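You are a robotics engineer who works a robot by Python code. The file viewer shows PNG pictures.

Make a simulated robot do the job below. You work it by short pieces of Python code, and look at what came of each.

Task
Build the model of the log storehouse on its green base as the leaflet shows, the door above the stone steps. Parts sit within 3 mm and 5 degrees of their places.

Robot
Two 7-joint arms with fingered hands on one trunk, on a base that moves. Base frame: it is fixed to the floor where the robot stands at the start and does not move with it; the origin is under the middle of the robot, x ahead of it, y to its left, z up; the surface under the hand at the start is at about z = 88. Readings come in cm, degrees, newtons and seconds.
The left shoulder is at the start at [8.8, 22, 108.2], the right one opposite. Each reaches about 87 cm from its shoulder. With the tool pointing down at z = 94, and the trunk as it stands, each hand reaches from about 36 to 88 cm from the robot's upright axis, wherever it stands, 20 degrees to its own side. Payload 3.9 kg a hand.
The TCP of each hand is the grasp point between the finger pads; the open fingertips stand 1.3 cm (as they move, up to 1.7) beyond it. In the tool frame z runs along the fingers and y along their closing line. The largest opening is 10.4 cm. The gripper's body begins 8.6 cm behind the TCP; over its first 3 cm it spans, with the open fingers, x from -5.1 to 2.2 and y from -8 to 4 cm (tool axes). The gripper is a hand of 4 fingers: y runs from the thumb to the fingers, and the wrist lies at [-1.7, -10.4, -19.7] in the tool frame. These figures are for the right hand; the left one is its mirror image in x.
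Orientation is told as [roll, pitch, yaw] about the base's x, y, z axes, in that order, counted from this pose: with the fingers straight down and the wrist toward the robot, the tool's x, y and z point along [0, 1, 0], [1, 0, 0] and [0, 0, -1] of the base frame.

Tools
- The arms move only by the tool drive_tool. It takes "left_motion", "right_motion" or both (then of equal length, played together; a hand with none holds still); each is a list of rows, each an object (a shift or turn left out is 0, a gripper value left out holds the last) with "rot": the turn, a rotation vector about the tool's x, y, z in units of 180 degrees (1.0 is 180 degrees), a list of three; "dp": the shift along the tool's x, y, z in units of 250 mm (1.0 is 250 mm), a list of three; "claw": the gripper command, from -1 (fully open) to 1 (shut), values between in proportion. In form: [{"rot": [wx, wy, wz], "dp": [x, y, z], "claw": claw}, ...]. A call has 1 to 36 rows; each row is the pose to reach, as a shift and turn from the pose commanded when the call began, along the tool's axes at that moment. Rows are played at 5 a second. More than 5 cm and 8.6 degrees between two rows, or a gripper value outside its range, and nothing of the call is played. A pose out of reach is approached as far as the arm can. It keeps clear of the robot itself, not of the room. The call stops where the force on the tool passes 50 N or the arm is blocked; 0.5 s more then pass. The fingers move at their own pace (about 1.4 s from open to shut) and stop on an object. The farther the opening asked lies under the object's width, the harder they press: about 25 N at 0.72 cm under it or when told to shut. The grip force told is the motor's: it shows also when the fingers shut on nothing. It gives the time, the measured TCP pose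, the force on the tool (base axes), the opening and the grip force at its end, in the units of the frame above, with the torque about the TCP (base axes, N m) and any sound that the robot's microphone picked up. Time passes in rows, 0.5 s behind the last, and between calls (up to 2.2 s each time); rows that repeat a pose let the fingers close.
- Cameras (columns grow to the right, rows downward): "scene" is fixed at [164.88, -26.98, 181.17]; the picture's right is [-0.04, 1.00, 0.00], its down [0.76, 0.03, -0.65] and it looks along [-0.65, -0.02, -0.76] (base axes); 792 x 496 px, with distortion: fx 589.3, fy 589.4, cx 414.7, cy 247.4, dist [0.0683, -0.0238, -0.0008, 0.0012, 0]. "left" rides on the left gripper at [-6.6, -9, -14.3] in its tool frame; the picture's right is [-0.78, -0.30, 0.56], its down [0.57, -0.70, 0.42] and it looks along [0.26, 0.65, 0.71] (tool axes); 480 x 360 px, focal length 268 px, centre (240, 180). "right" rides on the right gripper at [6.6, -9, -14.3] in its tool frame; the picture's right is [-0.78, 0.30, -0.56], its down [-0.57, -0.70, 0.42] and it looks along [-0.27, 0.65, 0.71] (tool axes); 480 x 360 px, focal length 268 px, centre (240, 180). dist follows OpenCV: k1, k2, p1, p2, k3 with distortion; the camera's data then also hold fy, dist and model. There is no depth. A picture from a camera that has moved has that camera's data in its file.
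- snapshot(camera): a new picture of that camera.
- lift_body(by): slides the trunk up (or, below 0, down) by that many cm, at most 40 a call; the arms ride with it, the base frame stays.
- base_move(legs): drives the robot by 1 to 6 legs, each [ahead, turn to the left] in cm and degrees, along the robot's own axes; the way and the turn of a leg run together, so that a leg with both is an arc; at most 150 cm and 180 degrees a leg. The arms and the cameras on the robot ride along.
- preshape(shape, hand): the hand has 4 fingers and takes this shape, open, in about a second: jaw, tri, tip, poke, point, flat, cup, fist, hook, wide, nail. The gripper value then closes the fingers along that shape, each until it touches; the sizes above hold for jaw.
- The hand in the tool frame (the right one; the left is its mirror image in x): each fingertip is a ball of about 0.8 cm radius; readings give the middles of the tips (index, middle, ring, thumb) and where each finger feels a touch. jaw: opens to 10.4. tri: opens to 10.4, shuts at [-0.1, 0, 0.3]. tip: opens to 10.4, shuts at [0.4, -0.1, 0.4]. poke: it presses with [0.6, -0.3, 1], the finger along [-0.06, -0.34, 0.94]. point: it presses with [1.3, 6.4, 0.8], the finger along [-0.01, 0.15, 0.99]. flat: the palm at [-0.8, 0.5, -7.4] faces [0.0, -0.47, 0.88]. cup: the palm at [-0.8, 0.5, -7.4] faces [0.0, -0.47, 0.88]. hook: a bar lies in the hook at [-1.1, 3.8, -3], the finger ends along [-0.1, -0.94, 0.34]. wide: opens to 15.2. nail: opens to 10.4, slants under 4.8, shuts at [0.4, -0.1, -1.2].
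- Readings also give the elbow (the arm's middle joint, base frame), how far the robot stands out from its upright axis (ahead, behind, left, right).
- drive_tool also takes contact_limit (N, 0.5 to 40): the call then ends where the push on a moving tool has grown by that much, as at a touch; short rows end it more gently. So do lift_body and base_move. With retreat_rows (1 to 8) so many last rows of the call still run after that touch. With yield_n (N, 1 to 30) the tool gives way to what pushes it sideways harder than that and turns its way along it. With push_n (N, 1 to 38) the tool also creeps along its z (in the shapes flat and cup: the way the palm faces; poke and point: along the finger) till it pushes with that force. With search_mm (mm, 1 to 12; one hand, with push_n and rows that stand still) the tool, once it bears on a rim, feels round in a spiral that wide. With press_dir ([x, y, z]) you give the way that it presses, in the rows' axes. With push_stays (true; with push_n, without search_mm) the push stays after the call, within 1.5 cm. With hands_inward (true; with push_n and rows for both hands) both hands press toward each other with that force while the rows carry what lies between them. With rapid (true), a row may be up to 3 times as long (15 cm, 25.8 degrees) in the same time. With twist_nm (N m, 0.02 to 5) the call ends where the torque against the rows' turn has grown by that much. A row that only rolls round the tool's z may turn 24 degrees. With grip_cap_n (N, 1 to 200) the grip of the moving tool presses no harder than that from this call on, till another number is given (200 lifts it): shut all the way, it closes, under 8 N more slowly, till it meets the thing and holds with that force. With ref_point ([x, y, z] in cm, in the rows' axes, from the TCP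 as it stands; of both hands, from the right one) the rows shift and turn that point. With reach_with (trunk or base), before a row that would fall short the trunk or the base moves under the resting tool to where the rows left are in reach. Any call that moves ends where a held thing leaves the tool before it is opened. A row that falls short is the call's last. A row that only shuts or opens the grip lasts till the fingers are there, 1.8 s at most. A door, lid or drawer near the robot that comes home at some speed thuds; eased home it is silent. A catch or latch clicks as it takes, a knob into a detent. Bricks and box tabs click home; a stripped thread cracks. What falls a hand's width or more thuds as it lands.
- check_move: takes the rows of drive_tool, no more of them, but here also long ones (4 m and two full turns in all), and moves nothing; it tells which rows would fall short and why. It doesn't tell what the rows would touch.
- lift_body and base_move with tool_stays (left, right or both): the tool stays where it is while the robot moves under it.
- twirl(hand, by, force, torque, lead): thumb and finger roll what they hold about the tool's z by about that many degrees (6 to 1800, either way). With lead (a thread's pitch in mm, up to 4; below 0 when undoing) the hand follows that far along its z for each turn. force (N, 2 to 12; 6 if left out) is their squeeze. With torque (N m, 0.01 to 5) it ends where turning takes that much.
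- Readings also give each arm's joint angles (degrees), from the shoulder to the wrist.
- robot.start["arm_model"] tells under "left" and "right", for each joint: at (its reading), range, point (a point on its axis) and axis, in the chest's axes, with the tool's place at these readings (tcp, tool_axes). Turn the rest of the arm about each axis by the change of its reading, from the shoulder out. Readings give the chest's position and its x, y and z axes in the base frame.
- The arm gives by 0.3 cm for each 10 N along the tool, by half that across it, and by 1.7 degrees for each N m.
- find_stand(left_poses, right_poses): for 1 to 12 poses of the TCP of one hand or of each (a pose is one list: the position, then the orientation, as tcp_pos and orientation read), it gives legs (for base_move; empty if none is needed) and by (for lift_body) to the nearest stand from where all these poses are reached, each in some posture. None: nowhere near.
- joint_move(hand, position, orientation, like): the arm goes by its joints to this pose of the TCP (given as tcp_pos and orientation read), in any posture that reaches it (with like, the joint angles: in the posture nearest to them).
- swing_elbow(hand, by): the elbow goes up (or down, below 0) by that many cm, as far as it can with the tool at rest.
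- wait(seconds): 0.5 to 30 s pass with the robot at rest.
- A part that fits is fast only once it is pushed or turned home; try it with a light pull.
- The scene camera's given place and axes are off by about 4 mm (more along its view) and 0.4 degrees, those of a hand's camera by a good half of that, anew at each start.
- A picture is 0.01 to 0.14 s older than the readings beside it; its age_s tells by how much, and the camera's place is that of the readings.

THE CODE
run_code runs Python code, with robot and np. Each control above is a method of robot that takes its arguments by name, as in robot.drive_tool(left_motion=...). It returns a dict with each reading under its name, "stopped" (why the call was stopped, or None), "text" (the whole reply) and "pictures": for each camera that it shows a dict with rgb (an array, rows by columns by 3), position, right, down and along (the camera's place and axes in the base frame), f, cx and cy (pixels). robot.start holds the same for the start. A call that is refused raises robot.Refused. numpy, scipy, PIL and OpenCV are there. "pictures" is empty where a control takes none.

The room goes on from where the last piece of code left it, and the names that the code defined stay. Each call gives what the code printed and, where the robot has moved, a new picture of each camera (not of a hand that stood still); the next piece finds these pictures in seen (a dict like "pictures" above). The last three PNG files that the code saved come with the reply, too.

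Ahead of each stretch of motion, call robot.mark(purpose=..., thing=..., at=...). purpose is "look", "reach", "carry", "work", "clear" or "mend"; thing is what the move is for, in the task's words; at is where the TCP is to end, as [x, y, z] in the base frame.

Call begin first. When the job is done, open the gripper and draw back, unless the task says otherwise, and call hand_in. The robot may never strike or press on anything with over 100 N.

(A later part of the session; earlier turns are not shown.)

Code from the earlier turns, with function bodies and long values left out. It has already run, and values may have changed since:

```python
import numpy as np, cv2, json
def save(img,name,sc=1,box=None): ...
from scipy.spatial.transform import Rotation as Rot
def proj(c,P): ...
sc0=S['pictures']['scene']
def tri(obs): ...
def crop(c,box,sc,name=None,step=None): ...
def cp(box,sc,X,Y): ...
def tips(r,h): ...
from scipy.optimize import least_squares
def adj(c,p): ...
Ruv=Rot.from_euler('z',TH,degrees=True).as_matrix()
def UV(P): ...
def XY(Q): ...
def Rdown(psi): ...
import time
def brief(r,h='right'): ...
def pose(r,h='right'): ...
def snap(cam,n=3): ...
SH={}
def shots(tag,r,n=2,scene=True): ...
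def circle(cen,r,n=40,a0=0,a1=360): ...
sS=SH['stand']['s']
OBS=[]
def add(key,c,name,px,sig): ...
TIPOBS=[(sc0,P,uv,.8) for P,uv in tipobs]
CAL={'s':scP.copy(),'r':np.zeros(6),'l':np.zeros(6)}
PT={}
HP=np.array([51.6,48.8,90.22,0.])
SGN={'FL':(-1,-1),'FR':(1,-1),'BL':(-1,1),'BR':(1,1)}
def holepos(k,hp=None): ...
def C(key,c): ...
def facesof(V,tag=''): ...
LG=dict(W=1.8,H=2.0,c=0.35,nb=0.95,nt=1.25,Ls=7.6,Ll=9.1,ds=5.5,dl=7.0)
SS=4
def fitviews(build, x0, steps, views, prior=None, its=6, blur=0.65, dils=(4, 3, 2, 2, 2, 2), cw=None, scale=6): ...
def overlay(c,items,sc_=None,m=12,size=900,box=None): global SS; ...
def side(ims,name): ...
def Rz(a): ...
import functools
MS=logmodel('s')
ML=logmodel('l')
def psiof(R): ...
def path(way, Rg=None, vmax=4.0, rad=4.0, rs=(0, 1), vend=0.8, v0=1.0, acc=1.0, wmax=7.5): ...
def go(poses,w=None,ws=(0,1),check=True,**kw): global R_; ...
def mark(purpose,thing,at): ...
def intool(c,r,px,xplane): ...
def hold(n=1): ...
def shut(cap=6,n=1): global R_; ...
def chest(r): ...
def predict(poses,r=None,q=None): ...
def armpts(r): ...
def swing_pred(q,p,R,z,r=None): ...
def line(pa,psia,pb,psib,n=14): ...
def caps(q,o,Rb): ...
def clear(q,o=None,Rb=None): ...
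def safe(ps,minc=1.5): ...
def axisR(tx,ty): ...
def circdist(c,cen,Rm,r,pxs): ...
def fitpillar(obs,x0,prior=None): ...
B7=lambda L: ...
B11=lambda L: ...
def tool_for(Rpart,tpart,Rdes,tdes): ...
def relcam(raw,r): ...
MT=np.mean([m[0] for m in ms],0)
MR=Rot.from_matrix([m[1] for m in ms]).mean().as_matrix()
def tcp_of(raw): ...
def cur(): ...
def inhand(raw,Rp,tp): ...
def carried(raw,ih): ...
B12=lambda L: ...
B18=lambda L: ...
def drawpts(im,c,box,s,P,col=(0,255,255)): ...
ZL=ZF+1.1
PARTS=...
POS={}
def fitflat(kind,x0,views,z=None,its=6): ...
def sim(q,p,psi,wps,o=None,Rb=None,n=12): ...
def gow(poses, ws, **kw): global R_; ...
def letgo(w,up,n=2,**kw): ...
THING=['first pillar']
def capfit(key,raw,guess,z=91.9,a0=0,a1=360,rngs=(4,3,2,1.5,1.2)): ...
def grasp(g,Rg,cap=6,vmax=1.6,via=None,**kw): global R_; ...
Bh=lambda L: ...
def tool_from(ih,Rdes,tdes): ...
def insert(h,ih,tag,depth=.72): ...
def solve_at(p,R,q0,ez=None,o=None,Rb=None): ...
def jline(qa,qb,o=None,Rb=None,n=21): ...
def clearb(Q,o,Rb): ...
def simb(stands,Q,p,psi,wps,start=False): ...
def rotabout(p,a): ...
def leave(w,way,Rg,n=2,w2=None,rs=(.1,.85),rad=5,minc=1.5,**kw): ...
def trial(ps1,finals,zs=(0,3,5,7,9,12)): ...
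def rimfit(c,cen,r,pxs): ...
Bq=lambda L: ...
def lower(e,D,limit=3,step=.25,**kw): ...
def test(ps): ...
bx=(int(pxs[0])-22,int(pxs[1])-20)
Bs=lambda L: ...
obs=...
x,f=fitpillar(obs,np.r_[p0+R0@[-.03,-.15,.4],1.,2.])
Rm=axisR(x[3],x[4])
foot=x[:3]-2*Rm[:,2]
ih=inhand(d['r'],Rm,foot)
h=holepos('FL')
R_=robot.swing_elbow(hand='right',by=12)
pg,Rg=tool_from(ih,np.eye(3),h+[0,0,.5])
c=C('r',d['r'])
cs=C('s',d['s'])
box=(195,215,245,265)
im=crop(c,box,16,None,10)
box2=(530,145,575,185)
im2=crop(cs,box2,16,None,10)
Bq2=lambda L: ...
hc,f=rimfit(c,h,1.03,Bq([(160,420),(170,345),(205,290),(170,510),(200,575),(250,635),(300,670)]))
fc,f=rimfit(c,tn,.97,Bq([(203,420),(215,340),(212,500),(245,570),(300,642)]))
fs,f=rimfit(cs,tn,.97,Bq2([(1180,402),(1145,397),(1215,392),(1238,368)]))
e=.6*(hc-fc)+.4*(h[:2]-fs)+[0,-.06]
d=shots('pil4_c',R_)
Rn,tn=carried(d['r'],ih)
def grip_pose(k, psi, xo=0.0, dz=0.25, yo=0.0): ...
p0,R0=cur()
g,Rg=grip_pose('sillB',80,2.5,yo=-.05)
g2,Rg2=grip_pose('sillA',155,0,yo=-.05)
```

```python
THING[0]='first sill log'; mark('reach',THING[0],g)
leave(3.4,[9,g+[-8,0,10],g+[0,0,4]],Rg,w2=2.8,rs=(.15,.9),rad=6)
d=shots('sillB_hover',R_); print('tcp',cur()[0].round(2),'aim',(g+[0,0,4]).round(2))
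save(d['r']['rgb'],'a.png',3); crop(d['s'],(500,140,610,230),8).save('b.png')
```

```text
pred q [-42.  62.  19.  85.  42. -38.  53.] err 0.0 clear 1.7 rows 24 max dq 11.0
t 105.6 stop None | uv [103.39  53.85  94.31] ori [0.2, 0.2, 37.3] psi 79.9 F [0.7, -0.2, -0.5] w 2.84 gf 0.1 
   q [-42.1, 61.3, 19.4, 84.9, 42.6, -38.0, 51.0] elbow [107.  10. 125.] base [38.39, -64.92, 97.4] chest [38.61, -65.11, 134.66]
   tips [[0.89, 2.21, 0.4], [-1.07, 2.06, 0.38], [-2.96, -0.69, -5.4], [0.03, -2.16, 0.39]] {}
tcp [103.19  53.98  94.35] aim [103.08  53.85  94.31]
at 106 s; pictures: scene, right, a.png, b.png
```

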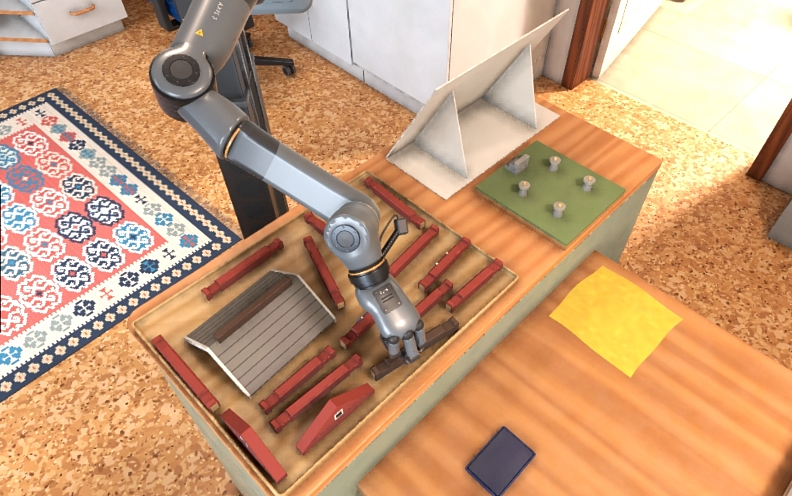

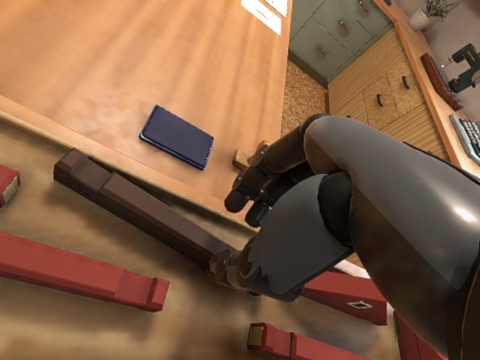

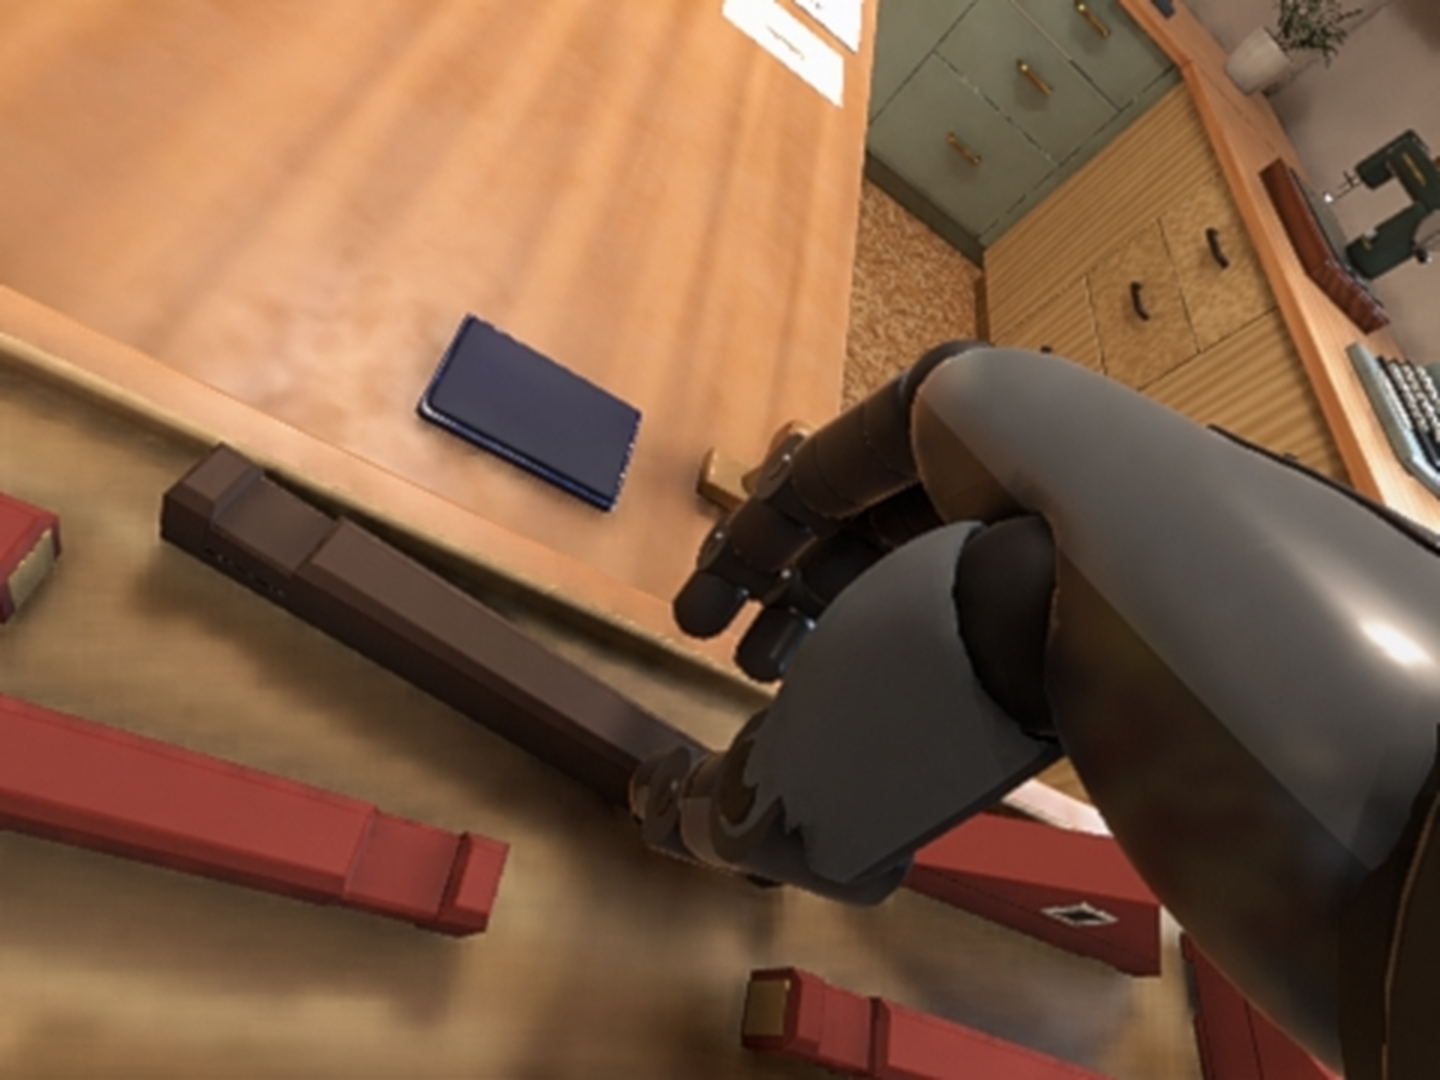

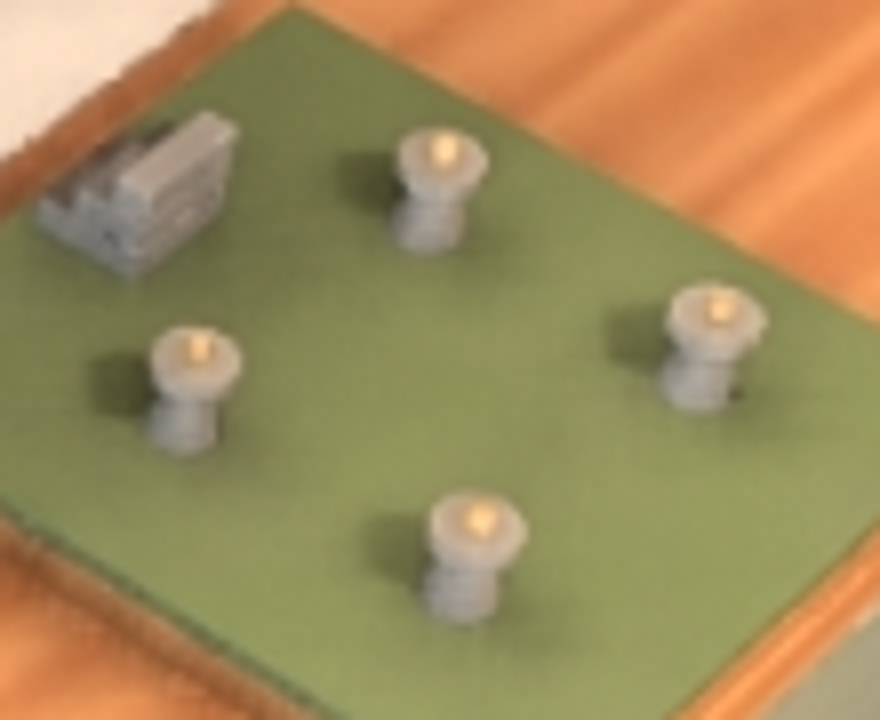

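```python
def sillmodel():
    g=LG; W,H,c=g['W']/2,g['H']/2,g['c']; L,d,nb,nt=g['Ll'],g['dl'],g['nb'],g['nt']; k=(nt-nb)/(H/2)
    def sec(a0,a1,s0,s1):
        V=[]
        for a,s in((a0,s0),(a1,s1)):
            for sb in(1,-1): V+=[(a+s*(nt-nb),sb*(W-c),H),(a+s*k*(H/2-c),sb*W,H-c),(a,sb*W,H/2),(a,sb*W,-(H-c)),(a,sb*(W-c),-H)]
        return np.unique(np.round(V,6),axis=0)
    def box(a0,a1): return [(a,sb*b,h) for a in(a0,a1) for sb in(1,-1) for b,h in((W,H/2),(W,-(H-c)),(W-c,-H))]
    return [facesof(sec(-L,-d-nb,0,-1)),facesof(box(-d-nb,-d+nb),'n'),facesof(sec(-d+nb,d-nb,1,-1)),facesof(box(d-nb,d+nb),'n'),facesof(sec(d+nb,L,1,0))]
MSILL=sillmodel()
def modelof(k): return MSILL if k.startswith('sill') else (ML if k.startswith('long') else MS)
HM=np.zeros((360,480),np.uint8)
cv2.fillPoly(HM,[np.array([(216,205),(230,176),(260,137),(303,110),(337,108),(480,168),(480,360),(395,360),(346,260),(306,308),(268,306),(208,288),(203,262),(211,242),(222,236),(216,222)])],1); HM=HM>0
CWD=np.array([[.7,-.7,0],[.3,.3,-.6],[.25,.25,.25]]).T
def refit(k,raw,its=6,z=None):
    c=C('r',raw); m=modelof(k); b=lambda x:[(m,Rz(x[2]),np.array([x[0],x[1],ZL if z is None else z]))]
    x,sd,rms=fitviews(b,POS[k],[.04,.04,.3],[(c,HM)],its=its,cw=CWD,dils=(6,4,3,2,2,2)); print(k,'hand cam',x.round(2),'scene',POS[k].round(2),'rms %.1f'%rms); return x,b(x)[0],c
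def fingerballs(w,p,R):
    s=w/2+.75; out=[]
    for x in(.88,-1.1): out+=[((x,s,.38),.74),((x,s+.5,-1.0),.92),((x,s+1.3,-3.6),1.0)]
    out+=[((0,-s,.33),.76),((0,-s-.85,-.7),.98),((0,-s-1.6,-2.6),1.05),((0,-s-2.0,-4.5),1.35),((-3,-.7,-5.4),1.0),((-3.3,2.2,-3.3),1.0)]
    return [(p+R@np.array(a),r) for a,r in out]
def logdist(P,k,pos=None,z=None):
    u,v,a=POS[k] if pos is None else pos; q=np.abs(Rz(a).T@(P-[u,v,ZL if z is None else z])); L=7.5 if PARTS[k][0]=='s' else 9
    return np.linalg.norm(np.maximum(q-[L-.2,.9-.2,1.1-.2],0))-.2
GONE=set()
def room(k,w,p,R):
    out={}
    for P,r in fingerballs(w,p,R):
        for j in PARTS:
            if j!=k and j not in GONE: out[j]=min(out.get(j,9),logdist(P,j)-r)
    return {j:round(float(v),2) for j,v in out.items() if v<1}
x,it,c=refit('sillB',d['r']); side([overlay(c,[it],5)],'a.png')
POS['sillB']=x; g,Rg=grip_pose('sillB',80,2.5,yo=-.03); print(g,room('sillB',2.8,g,Rg))
for k in SGN:
    xx,m,px=capfit('s',d['s'],holepos(k),z=92.97,a0=-190,a1=30,rngs=(1.5,1.2,1)); print(k,xx.round(2),holepos(k).round(2))
```

```text
sillB hand cam [100.38  54.51  -8.83] scene [100.61  54.24 -10.17] rms 1.9
[102.856734    54.15569768  90.31      ] {'shortB': 0.65}
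FL [46.08 44.32  1.2 ] [46.1  44.3  90.35]
FR [57.15 44.37  1.2 ] [57.1  44.32 90.35]
BL [46.16 53.27  1.2 ] [46.08 53.3  90.35]
BR [57.1  53.35  1.2 ] [57.08 53.32 90.35]
at 106 s; pictures: a.png
```

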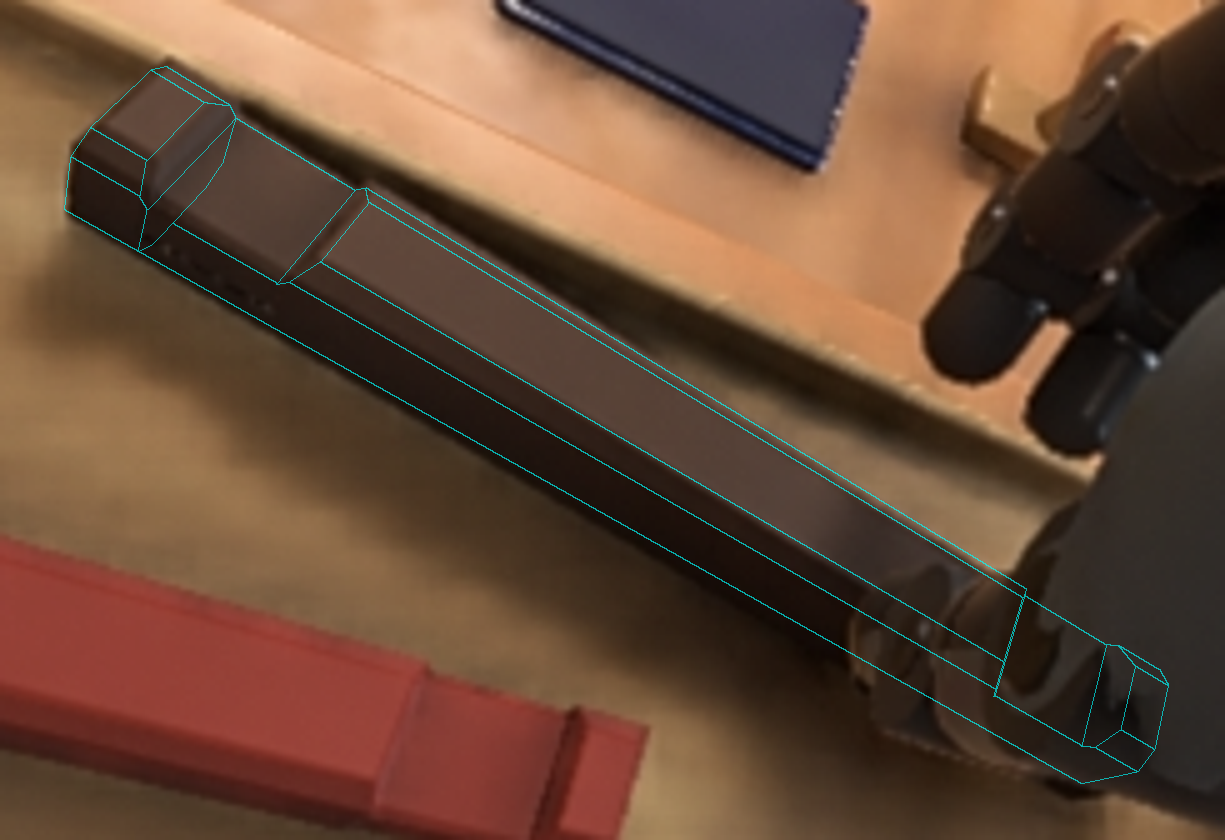

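```python
_ORD={}
def render(c,model,R,t,box):
    x0,y0,x1,y1=box; ids=np.zeros(((y1-y0)*SS,(x1-x0)*SS),np.uint8); cam=R.T@(UV(c['position'])-t); cl={}
    key=id(model)
    if key not in _ORD or _ORD[key][0] is not model:
        Vs=[np.concatenate([f[0] for f in pc]) for pc in model]; ax=int(np.array([V.mean(0) for V in Vs]).std(0).argmax())
        _ORD[key]=(model,ax,[(V[:,ax].min(),V[:,ax].max()) for V in Vs],Vs)
    _,ax,ext,Vs=_ORD[key]; a=cam[ax]
    dist=[max(lo-a,a-hi,0)+.01*abs((lo+hi)/2-a) for lo,hi in ext]
    for pi in np.argsort(dist)[::-1]:
        pp=(proj(c,XY(Vs[pi]@R.T+t))-[x0,y0]+.5)*SS-.5; pp=np.round(np.clip(pp,-2e4,2e4)*16).astype(np.int32); j=0
        for P,n,k in model[pi]:
            kk=k if not(k[0]=='n' and k.endswith('(0))')) else k[1:]
            i=cl.setdefault(kk,len(cl)+1); p=pp[j:j+len(P)]; j+=len(P)
            if n@(cam-P[0])>0: cv2.fillConvexPoly(ids,p,i,cv2.LINE_8,4)
    return ids,cl
cs0=C('s',sc0)
for k in PARTS:
    m=modelof(k); x0=POS[k] if k!='sillB' else np.array([100.61,54.24,-10.17])
    x,sd,rms=fitviews(lambda x:[(m,Rz(x[2]),np.array([x[0],x[1],ZL]))],x0,[.06,.06,.5],[(cs0,None)],dils=(2,)); print(k,x.round(2),(x-x0).round(2),round(rms,1)); POS[k]=x
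c=C('r',d['r']); its_=[(modelof(k),Rz(POS[k][2]),np.r_[POS[k][:2],ZL]) for k in('sillB','shortB','longE')]
overlay(c,its_,4,box=(0,130,340,360)).save('a.png')
```

```text
shortA [ 8.287e+01  5.276e+01 -8.000e-02] [-0.03  0.01  0.06] 1.9
shortB [93.57 49.38  1.35] [-0.03  0.02  0.03] 1.9
shortC [118.69  44.38   0.79] [0.   0.05 0.03] 1.9
doorM [83.02 45.25  5.79] [-0.04  0.02  0.09] 2.0
doorT [101.69  44.22   4.59] [-0.04  0.05  0.04] 2.0
doorB [93.85 23.53 89.97] [-0.04  0.07  0.01] 2.0
longA [86.47 38.68  6.63] [-0.03  0.03  0.08] 1.9
longB [78.16 25.95 86.73] [-0.03  0.09 -0.02] 2.1
longC [100.94  29.71  71.1 ] [-0.05  0.06 -0.03] 1.8
longD [111.21  17.96   1.64] [-0.01  0.11  0.04] 2.0
longE [117.94  48.53  -1.65] [0.06 0.04 0.01] 2.0
longF [131.3   29.76  89.63] [-0.07  0.14 -0.06] 2.2
sillA [87.11 24.31 65.33] [-0.02  0.09 -0.06] 1.8
sillB [100.61  54.29 -10.1 ] [0.   0.05 0.07] 1.8
at 106 s; pictures: a.png
```

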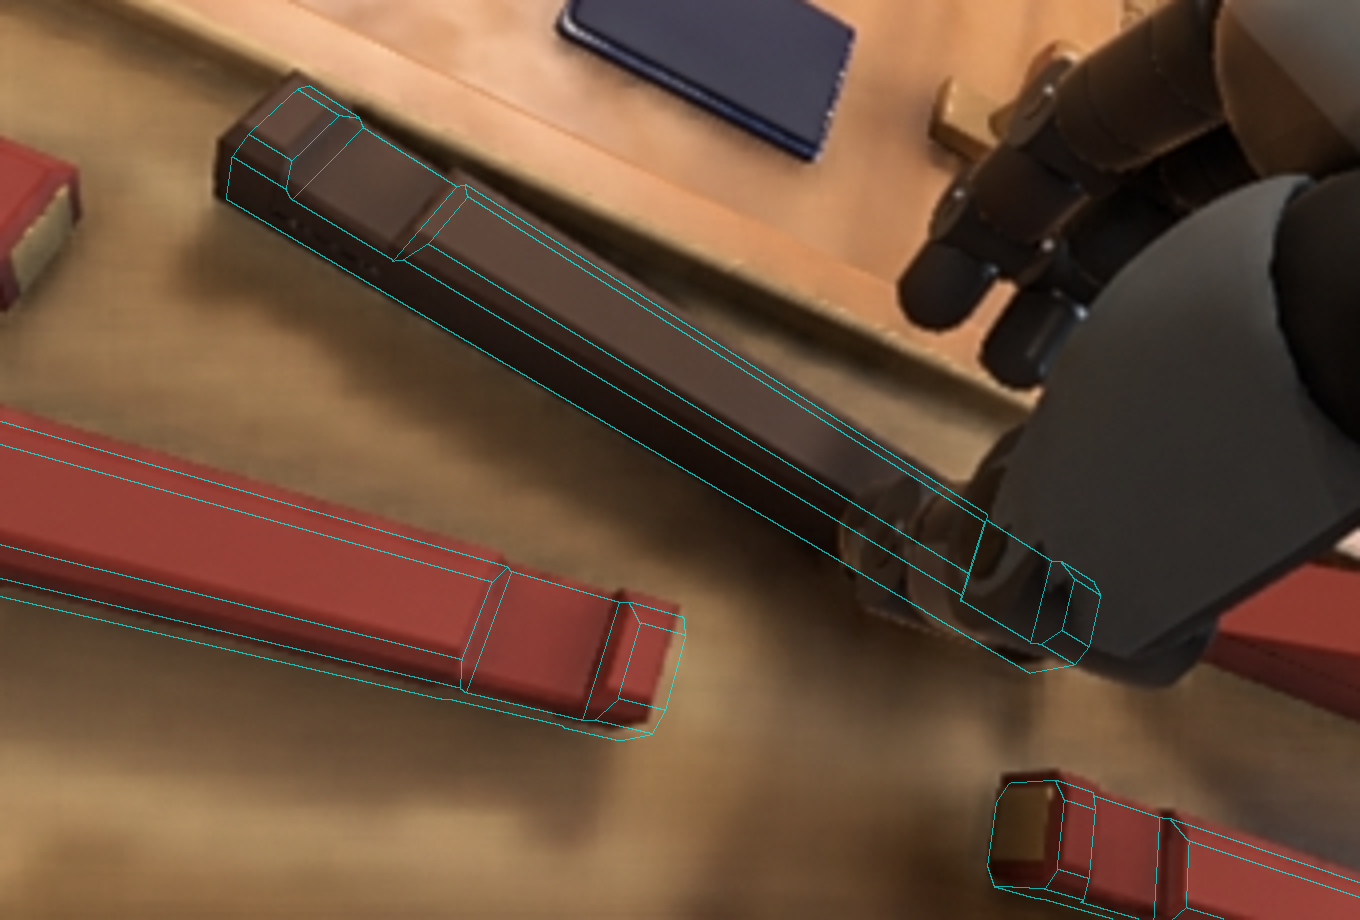

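```python
def redfit(k,key,raw,z=None,mask=None,x0=None):
    c=C(key,raw); m=modelof(k); z=ZL if z is None else z
    b=lambda x:[(m,Rz(x[2]),np.array([x[0],x[1],z]))]
    x0=POS[k] if x0 is None else x0
    x,sd,rms=fitviews(b,x0,[.05,.05,.3],[(c,mask)],its=8,dils=(6,5,4,3,2,2),prior=(x0,[.5,.5,1.])); return x,rms,c
def logpt(x,a,z=None): return np.r_[x[:2],ZL if z is None else z]+Rz(x[2])@[a,0,0]
todo=[('shortB',5.5,['sillB_hover']),('longE',-7,['sillB_hover']),('shortA',0,['stand']),('longA',-3,['stand','pil1_hover','pil1_down']),('longD',3,['pil3_hover','pil4_hover','pil3_grip']),('longB',7,['stand','pil1_down']),('doorM',0,['stand','pil1_hover','pil1_down'])]
for k,a,tags in todo:
    n='L'+k; add('s',sS,n,proj(cs0,XY(logpt(POS[k],a))),.3)
    for t in tags:
        x,rms,c=redfit(k,'r',SH[t]['r'],mask=HM); print(k,t,(logpt(x,a)-logpt(POS[k],a)).round(2),round(x[2]-POS[k][2],2),round(rms,1)); add('r',SH[t]['r'],n,proj(c,XY(logpt(x,a))),.5)
```

```text
shortB sillB_hover [-0.25  0.14  0.  ] -0.04 1.6
longE sillB_hover [-0.09  0.19  0.  ] -0.03 2.0
shortA stand [ 0.44 -0.73  0.  ] -1.85 2.4
longA stand [0.01 0.05 0.  ] 0.22 1.5
longA pil1_hover [-0.05 -0.04  0.  ] 0.48 2.1
longA pil1_down [-0.26 -0.11  0.  ] 0.23 1.8
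longD pil3_hover [-0.01  0.12  0.  ] 0.19 1.7
longD pil4_hover [0.14 0.04 0.  ] -0.17 1.8
longD pil3_grip [-0.02  0.06  0.  ] 0.36 1.9
longB stand [-0.03 -0.03  0.  ] -0.27 2.0
longB pil1_down [-0.18 -0.02  0.  ] 0.94 2.3
doorM stand [-0.01  0.07  0.  ] 0.33 1.9
doorM pil1_hover [-0.06  0.02  0.  ] 0.4 2.2
doorM pil1_down [0.08 0.01 0.  ] 0.4 2.5
at 106 s; pictures: none, as the robot has not moved
```

```python
OBS[:]=[o for o in OBS if o[2]!='LshortA']
import inspect
def BA(show=True):
    global HP
    names=sorted({o[2] for o in OBS}-set(SGN)); names=[n for n in names if sum(o[2]==n for o in OBS)>1]
    shotsid=sorted({id(o[1]) for o in OBS if o[0]!='s'})
    for n in names:
        if n not in PT: PT[n]=UV(tri([(adj(o[1],CAL[o[0]]),o[3]) for o in OBS if o[2]==n])[0])
    groups={}
    for o in OBS:
        if o[2] in names or o[2] in SGN: groups.setdefault((o[0],id(o[1]) if o[0]!='s' else 0),[]).append(o)
    x0=np.r_[CAL['s'],CAL['r'],CAL['l'],HP,np.concatenate([PT[n] for n in names]),np.zeros(6*len(shotsid))]
    n0=22+3*len(names); Ln=[n for n in names if n[0]=='L']; Cn=[n for n in names if n.startswith('cap')]
    def f(x,det=False):
        cal={'s':x[:6],'r':x[6:12],'l':x[12:18]}; pt={n:x[22+3*i:25+3*i] for i,n in enumerate(names)}
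        for k in SGN: pt[k]=holepos(k,x[18:22])
        e=x[n0:].reshape(-1,6)
        r=[x[:3]/[.4,.4,.8],x[3:6]/.4,x[6:9]/[.22,.22,.4],x[9:12]/.25,x[12:15]/[.22,.22,.4],x[15:18]/.25,(e[:,:3]/.075).ravel(),(e[:,3:]/.08).ravel()]
        cs=adj(sc0,cal['s'])
        r+=[(proj(cs,P)-uv)/sg for c,P,uv,sg in TIPOBS]
        r.append(np.array([pt[n][2]-x[20] for n in('cBL','cBR','cFL','cFR')])/.03)
        for grp in(Ln,Cn):
            z=np.array([pt[n][2] for n in grp]); r.append((z-z.mean())/.02)
        out=[]
        for (k,i),os_ in groups.items():
            c=cs if k=='s' else adj(os_[0][1],cal[k]+e[shotsid.index(i)])
            d=proj(c,XY(np.array([pt[o[2]] for o in os_])))-np.array([o[3] for o in os_])
            r.append((d/np.array([o[4] for o in os_])[:,None]).ravel()); out+=[(k,o[2],dd.round(1).tolist()) for o,dd in zip(os_,d) if np.abs(dd).max()>2.5*o[4]]
        return out if det else np.concatenate(r)
    o=least_squares(f,x0,loss='soft_l1',f_scale=2); x=o.x
    sd=np.sqrt(np.diag(np.linalg.inv(o.jac.T@o.jac)))
    CAL['s'],CAL['r'],CAL['l'],HP=x[:6],x[6:12],x[12:18],x[18:22]
    for i,n in enumerate(names): PT[n]=x[22+3*i:25+3*i]
    if show:
        print('cost',round(o.cost,1),'n',len(o.fun)-len(x)); 
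        for i,k in enumerate('sr'): print(k,CAL[k].round(2),'+-',sd[6*i:6*i+6].round(2))
        print('house',HP.round(2),'+-',sd[18:22].round(2),'log z',np.mean([PT[n][2] for n in Ln]).round(2),'cap z',np.mean([PT[n][2] for n in Cn]).round(2)); print('outliers',f(x,True))
# fingertips seen by the scene camera at the stand
for P,px in zip(tips(SH['stand']['read'],'right')[:3],[(905,235),(1004,338),(1101,428)]): TIPOBS.append((sS,P,np.array(cp((345,170),12,*px)),.6))
BA()
D=np.array([tcp_of(v['r'])[0]-UV(v['read']['right_tcp_pos']) for v in SH.values()]); print(D.mean(0).round(2),D.std(0).round(2))
Dt=np.array([pose(v['read'])[1].T@XY(tcp_of(v['r'])[0]-UV(v['read']['right_tcp_pos'])) for v in SH.values()]); print(Dt.mean(0).round(2),Dt.std(0).round(2))
```

```text
cost 29.4 n 113
s [ 0.42  0.2   0.61  0.29 -0.24 -0.01] +- [0.18 0.21 0.14 0.11 0.09 0.06]
r [ 0.06  0.1  -0.11  0.15  0.03 -0.11] +- [0.08 0.07 0.09 0.1  0.12 0.11]
house [51.56 48.85 90.34  0.16] +- [0.08 0.06 0.09 0.11] log z 89.68 cap z 91.9
outliers [('r', 'LlongA', [-0.3, 1.6]), ('r', 'LdoorM', [0.7, -1.6])]
[-0.04 -0.    0.01] [0.08 0.09 0.09]
[ 0.03  0.03 -0.01] [0.1  0.08 0.08]
at 106 s; pictures: none, as the robot has not moved
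```

```python
def cur():
    p,R=tcp_of(robot.snapshot(camera='right')['pictures']['right']); p2,R2=pose(R_); R2=Ruv.T@R2
    return (p+UV(p2))/2,Rot.from_matrix([R,R2]).mean().as_matrix()
def shots(tag,r,n=2,scene=True):
    raw=snap('right',n); p,R=tcp_of(raw); pa,Ra=cur()
    Rc=Ruv@Ra; raw['position']=XY(pa)+Rc@MT; raw['right'],raw['down'],raw['along']=(Rc@MR).T
    d={'r':raw,'read':r}
    if scene: d['s']=snap('scene',n)
    SH[tag]=d; return d
cs0=C('s',sc0)
for k in PARTS:
    m=modelof(k); x0=POS[k]
    x,sd,rms=fitviews(lambda x:[(m,Rz(x[2]),np.array([x[0],x[1],ZL]))],x0,[.06,.06,.5],[(cs0,None)],dils=(2,),its=4); POS[k]=x
print({k:v.round(2).tolist() for k,v in POS.items()})
g,Rg=grip_pose('sillB',80,2.5,yo=-.03); print(g,room('sillB',2.8,g,Rg))
grasp(g,Rg,cap=7,via=g+[0,0,2.6]); GONE.add('sillB')
d=shots('sillB_grip',R_); c=C('r',d['r']); overlay(c,[(MSILL,Rz(POS['sillB'][2]),np.r_[POS['sillB'][:2],ZL])],4,box=(0,80,340,320)).save('a.png')
```

```text
{'shortA': [82.84, 52.85, -0.01], 'shortB': [93.55, 49.48, 1.44], 'shortC': [118.69, 44.51, 0.86], 'doorM': [83.01, 45.33, 5.88], 'doorT': [101.68, 44.33, 4.67], 'doorB': [93.87, 23.63, 90.07], 'longA': [86.45, 38.76, 6.68], 'longB': [78.18, 26.01, 86.77], 'longC': [100.96, 29.81, 71.21], 'longD': [111.26, 18.08, 1.68], 'longE': [117.93, 48.66, -1.55], 'longF': [131.31, 29.89, 89.69], 'sillA': [87.13, 24.39, 65.44], 'sillB': [100.55, 54.38, -9.94], 'pil2': [99.09, 15.96, 0.0], 'pil3': [124.78, 16.12, 0.0], 'pil4': [130.95, 15.59, 0.0]}
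[103.01613343  53.97869287  90.31      ] {'shortB': 0.66}
t 107.9 stop None | uv [102.83  53.86  90.25] ori [0.1, -0.3, 37.3] psi 79.9 F [-0.6, 0.1, 0.3] w 1.6 gf 6.7 
   q [-35.8, 58.1, 13.9, 79.2, 37.7, -35.1, 51.4] elbow [106.  11. 123.] base [38.39, -64.92, 97.4] chest [38.6, -65.1, 134.66]
   tips [[0.78, 1.55, 0.39], [-1.1, 1.47, 0.45], [-2.99, -0.7, -5.46], [0.1, -1.63, 0.29]] {'right_touch': [[0.81, 0.89, 0.42], [-1.09, 0.74, 0.39], None, [-0.11, -1.01, 0.3]]}
   at [102.86  53.89  90.24] aim [103.02  53.98  90.31]
at 108 s; pictures: scene, right, a.png
```

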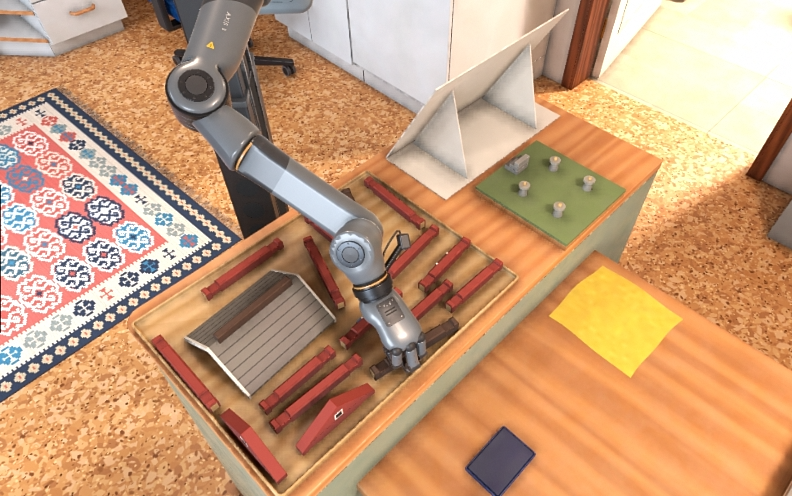

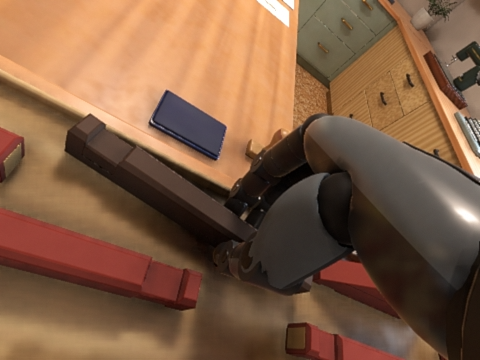

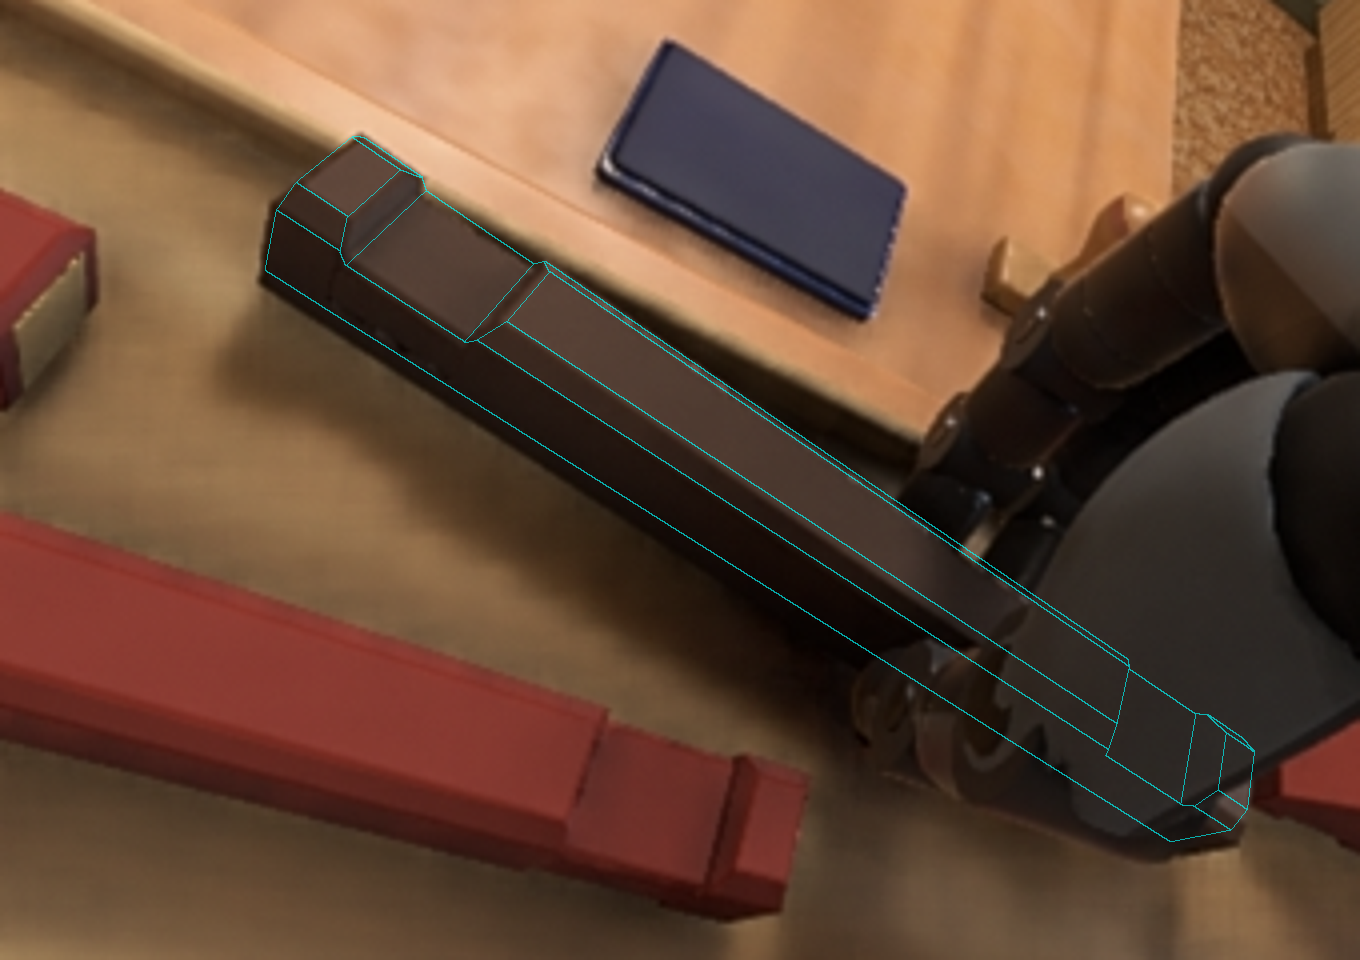

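```python
def hpos(du,dv,z): 
    return np.r_[HP[:2],0]+Rz(HP[3])@[du,dv,0]+[0,0,z]
ZP=92.95   # top of the pillars
p0,R0=cur(); Rg=Rdown(180); t=hpos(-5.5,2.35,ZP+1.1+.6)
test(path([p0+[0,0,8],t+[8,0,5.5],t+[0,0,3]],Rg,rad=5,rs=(.1,.9),v0=.5))
ps=path([p0+[0,0,8],t+[8,0,5.5],t+[0,0,3]],Rg,rad=5,rs=(.1,.9),v0=.5); trial(ps,[(t,Rg)],(0,))
```

```text
pred [ 40.  52. -31.  62.  86. -58. -42.] err 0.0 clear 5.2 rows 21 dq 10.0 min|j6| 30.0 | every row is in reach
to via: err 0.0 clear 5.2 elbow z 123 [ 40.  52. -31.  62.  86. -58. -42.] 21
  swing 0 err 0.0 clear 3.6 [ 40.  49. -32.  57.  86. -56. -46.]
at 108 s; pictures: scene
```

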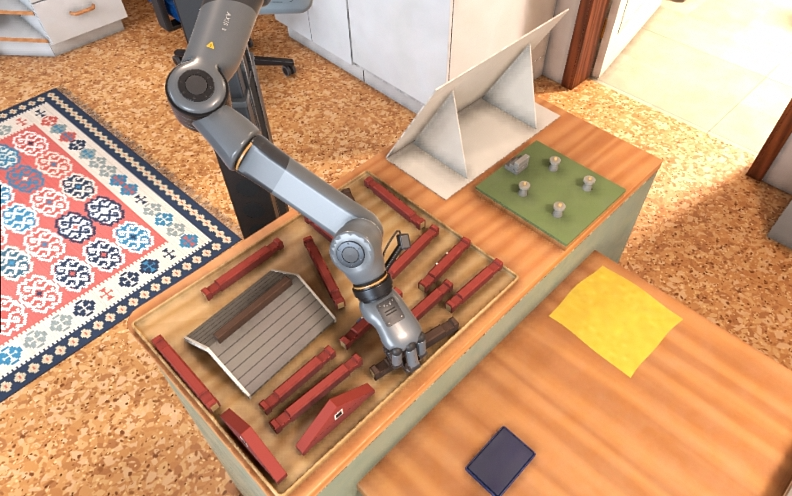

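```python
mark('carry',THING[0],t)
go(safe(path([p0+[0,0,8],t+[8,0,5.5],t+[0,0,2.2]],Rg,rad=5,rs=(.1,.9),v0=.5,vend=.5)))
d=shots('sillB_over',R_); print(cur()[0].round(2),t.round(2))
c=C('r',d['r']); cs=C('s',d['s']); crop(c,(0,70,340,330),4,'a.png',20); crop(cs,(510,125,630,215),10,'b.png',10)
```

```text
pred q [ 40.  51. -31.  61.  86. -57. -43.] err 0.0 clear 4.8 rows 21 max dq 10.0
t 112.7 stop None | uv [46.11 50.97 96.81] ori [0.4, 0.2, 137.6] psi 180.2 F [0.5, -0.2, -0.5] w 1.49 gf 6.8 
   q [39.0, 49.7, -29.1, 60.4, 84.0, -58.5, -43.4] elbow [ 79.  26. 122.] base [38.39, -64.92, 97.4] chest [38.59, -65.12, 134.66]
   tips [[0.78, 1.55, 0.39], [-1.13, 1.35, 0.34], [-3.02, -0.57, -6.3], [0.1, -1.63, 0.29]] {'right_touch': [[0.8, 0.9, 0.38], [-1.09, 0.76, 0.26], None, [0.1, -0.91, 0.34]]} torque [-0.02, -0.01, 0.0]
[46.08 50.93 96.84] [46.06 51.18 94.65]
at 113 s; pictures: scene, right, a.png, b.png
```

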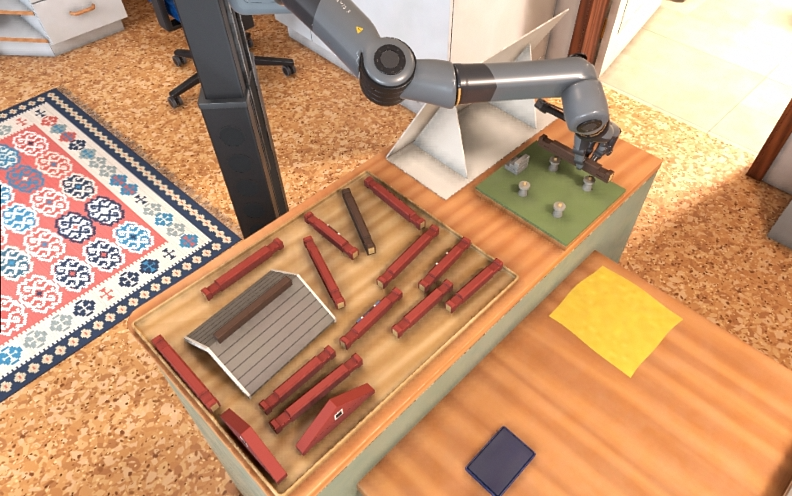

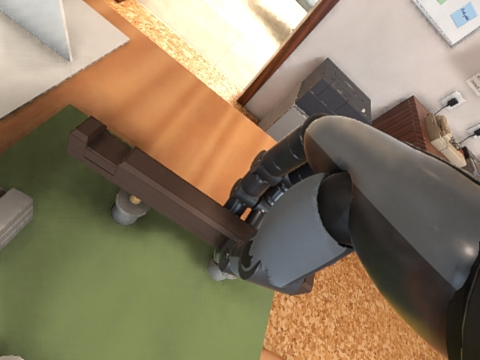

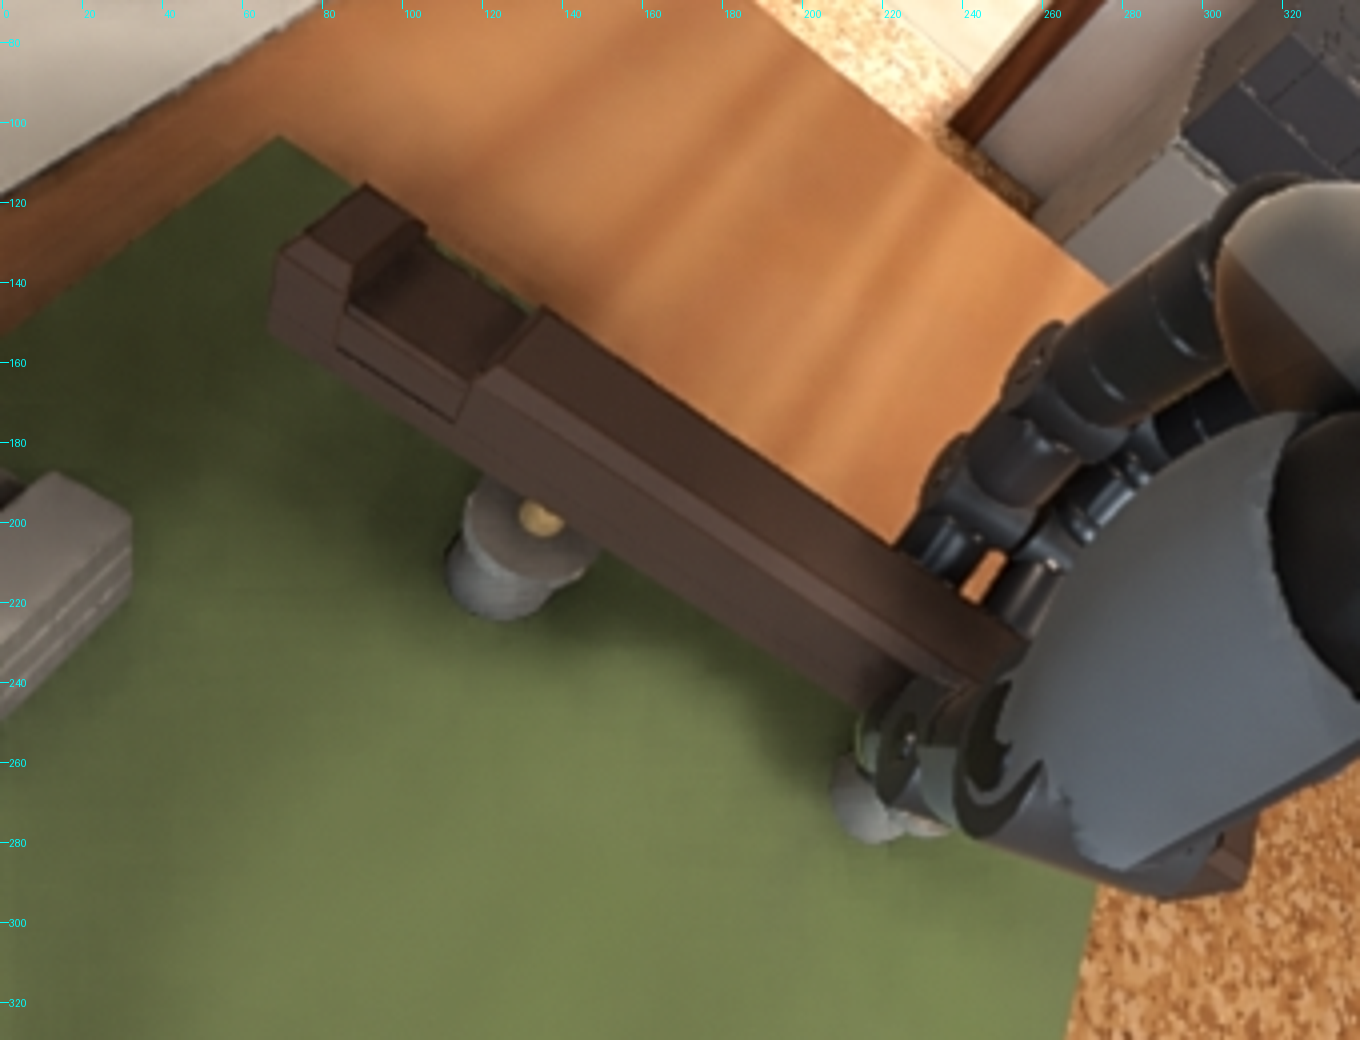

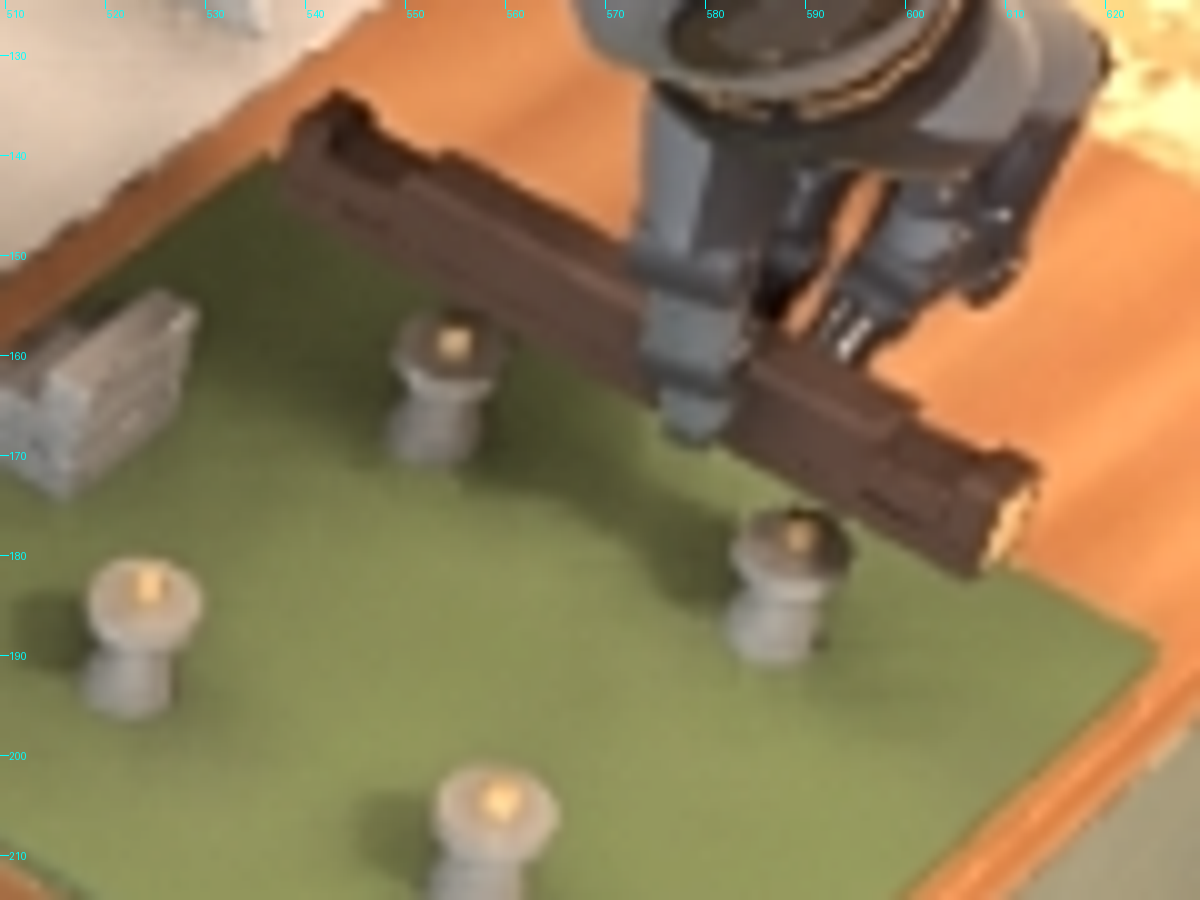

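```python
def scenemask(c,p,R,w=1.7,grow=.35,front=False):
    M=np.zeros(c['rgb'].shape[:2],np.uint8); B=fingerballs(w,p,R)
    for i,j in((0,1),(1,2),(3,4),(4,5),(6,7),(7,8),(8,9),(10,11)): B.append(((B[i][0]+B[j][0])/2,(B[i][1]+B[j][1])/2))
    B+=[(p+R@np.array(a),r) for a,r in(((0,-3.5,-7),2),((.9,3,-6),1.2),((-1.1,3,-6),1.2),((-3.3,3,-6),1.2),((-1.3,1,-9),3.8),((-1.3,-3.5,-11),4),((-1.7,-7,-15),4),((-1.7,-10.4,-19.7),5),((6.6,-9,-14.3),2.2))]
    for P,r in B:
        Pw=XY(P); q=proj(c,Pw); rr=(r+grow)*c['f']/((Pw-c['position'])@c['along']); cv2.circle(M,(int(round(q[0])),int(round(q[1]))),int(np.ceil(rr)),1,-1)
    return M>0
@functools.lru_cache(None)
def sillm(W,H,c,cb,L,nb,nt):
    W/=2;H/=2; d=7.; k=(nt-nb)/(H/2)
    def sec(a0,a1,s0,s1):
        V=[]
        for a,s in((a0,s0),(a1,s1)):
            for sb in(1,-1): V+=[(a+s*(nt-nb),sb*(W-c),H),(a+s*k*(H/2-c),sb*W,H-c),(a,sb*W,H/2),(a,sb*W,-(H-cb)),(a,sb*(W-cb),-H)]
        return np.unique(np.round(V,6),axis=0)
    def box(a0,a1): return [(a,sb*b,h) for a in(a0,a1) for sb in(1,-1) for b,h in((W,H/2),(W,-(H-cb)),(W-cb,-H))]
    return [facesof(sec(-L,-d-nb,0,-1)),facesof(box(-d-nb,-d+nb),'n'),facesof(sec(-d+nb,d-nb,1,-1)),facesof(box(d-nb,d+nb),'n'),facesof(sec(d+nb,L,1,0))]
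def posefrom(x,R0): return Rot.from_rotvec(np.radians(x[3:6])).as_matrix()@R0,np.array(x[:3])
ih0=inhand(SH['sillB_grip']['r'],Rz(POS['sillB'][2]),np.r_[POS['sillB'][:2],ZL]); Rn,tn=carried(d['r'],ih0); pT,RT=tcp_of(d['r'])
views=[(c,HM),(cs,scenemask(cs,pT,RT))]
def build(x): return [(sillm(*[round(float(a),3) for a in(x[6],x[7],x[8],.03,x[9],x[10],x[11])]),*posefrom(x,Rn))]*2
x0=np.r_[tn,0,0,0,1.8,2.2,.33,9,.9,1.2]; t0=time.time()
x,sd,rms=fitviews(build,x0,[.04,.04,.04,.3,.3,.3,.05,.05,.05,.05,.05,.05],views,prior=(x0,[.3,.3,.3,3,3,3,.1,.1,.1,.2,.15,.15]),its=7,dils=(5,4,3,2),cw=CWD); print(x.round(2),rms,time.time()-t0)
it=build(x)[0]; overlay(c,[it],4,box=(40,90,340,310)).save('a.png'); overlay(cs,[it],10,box=(525,125,625,195)).save('b.png')
```

```text
[46.2  48.6  96.31  1.68 -3.74 -1.61  1.79  2.18  0.25  8.9   0.66  1.18] 1.6317019037806633 13.38082504272461
at 113 s; pictures: a.png, b.png
```

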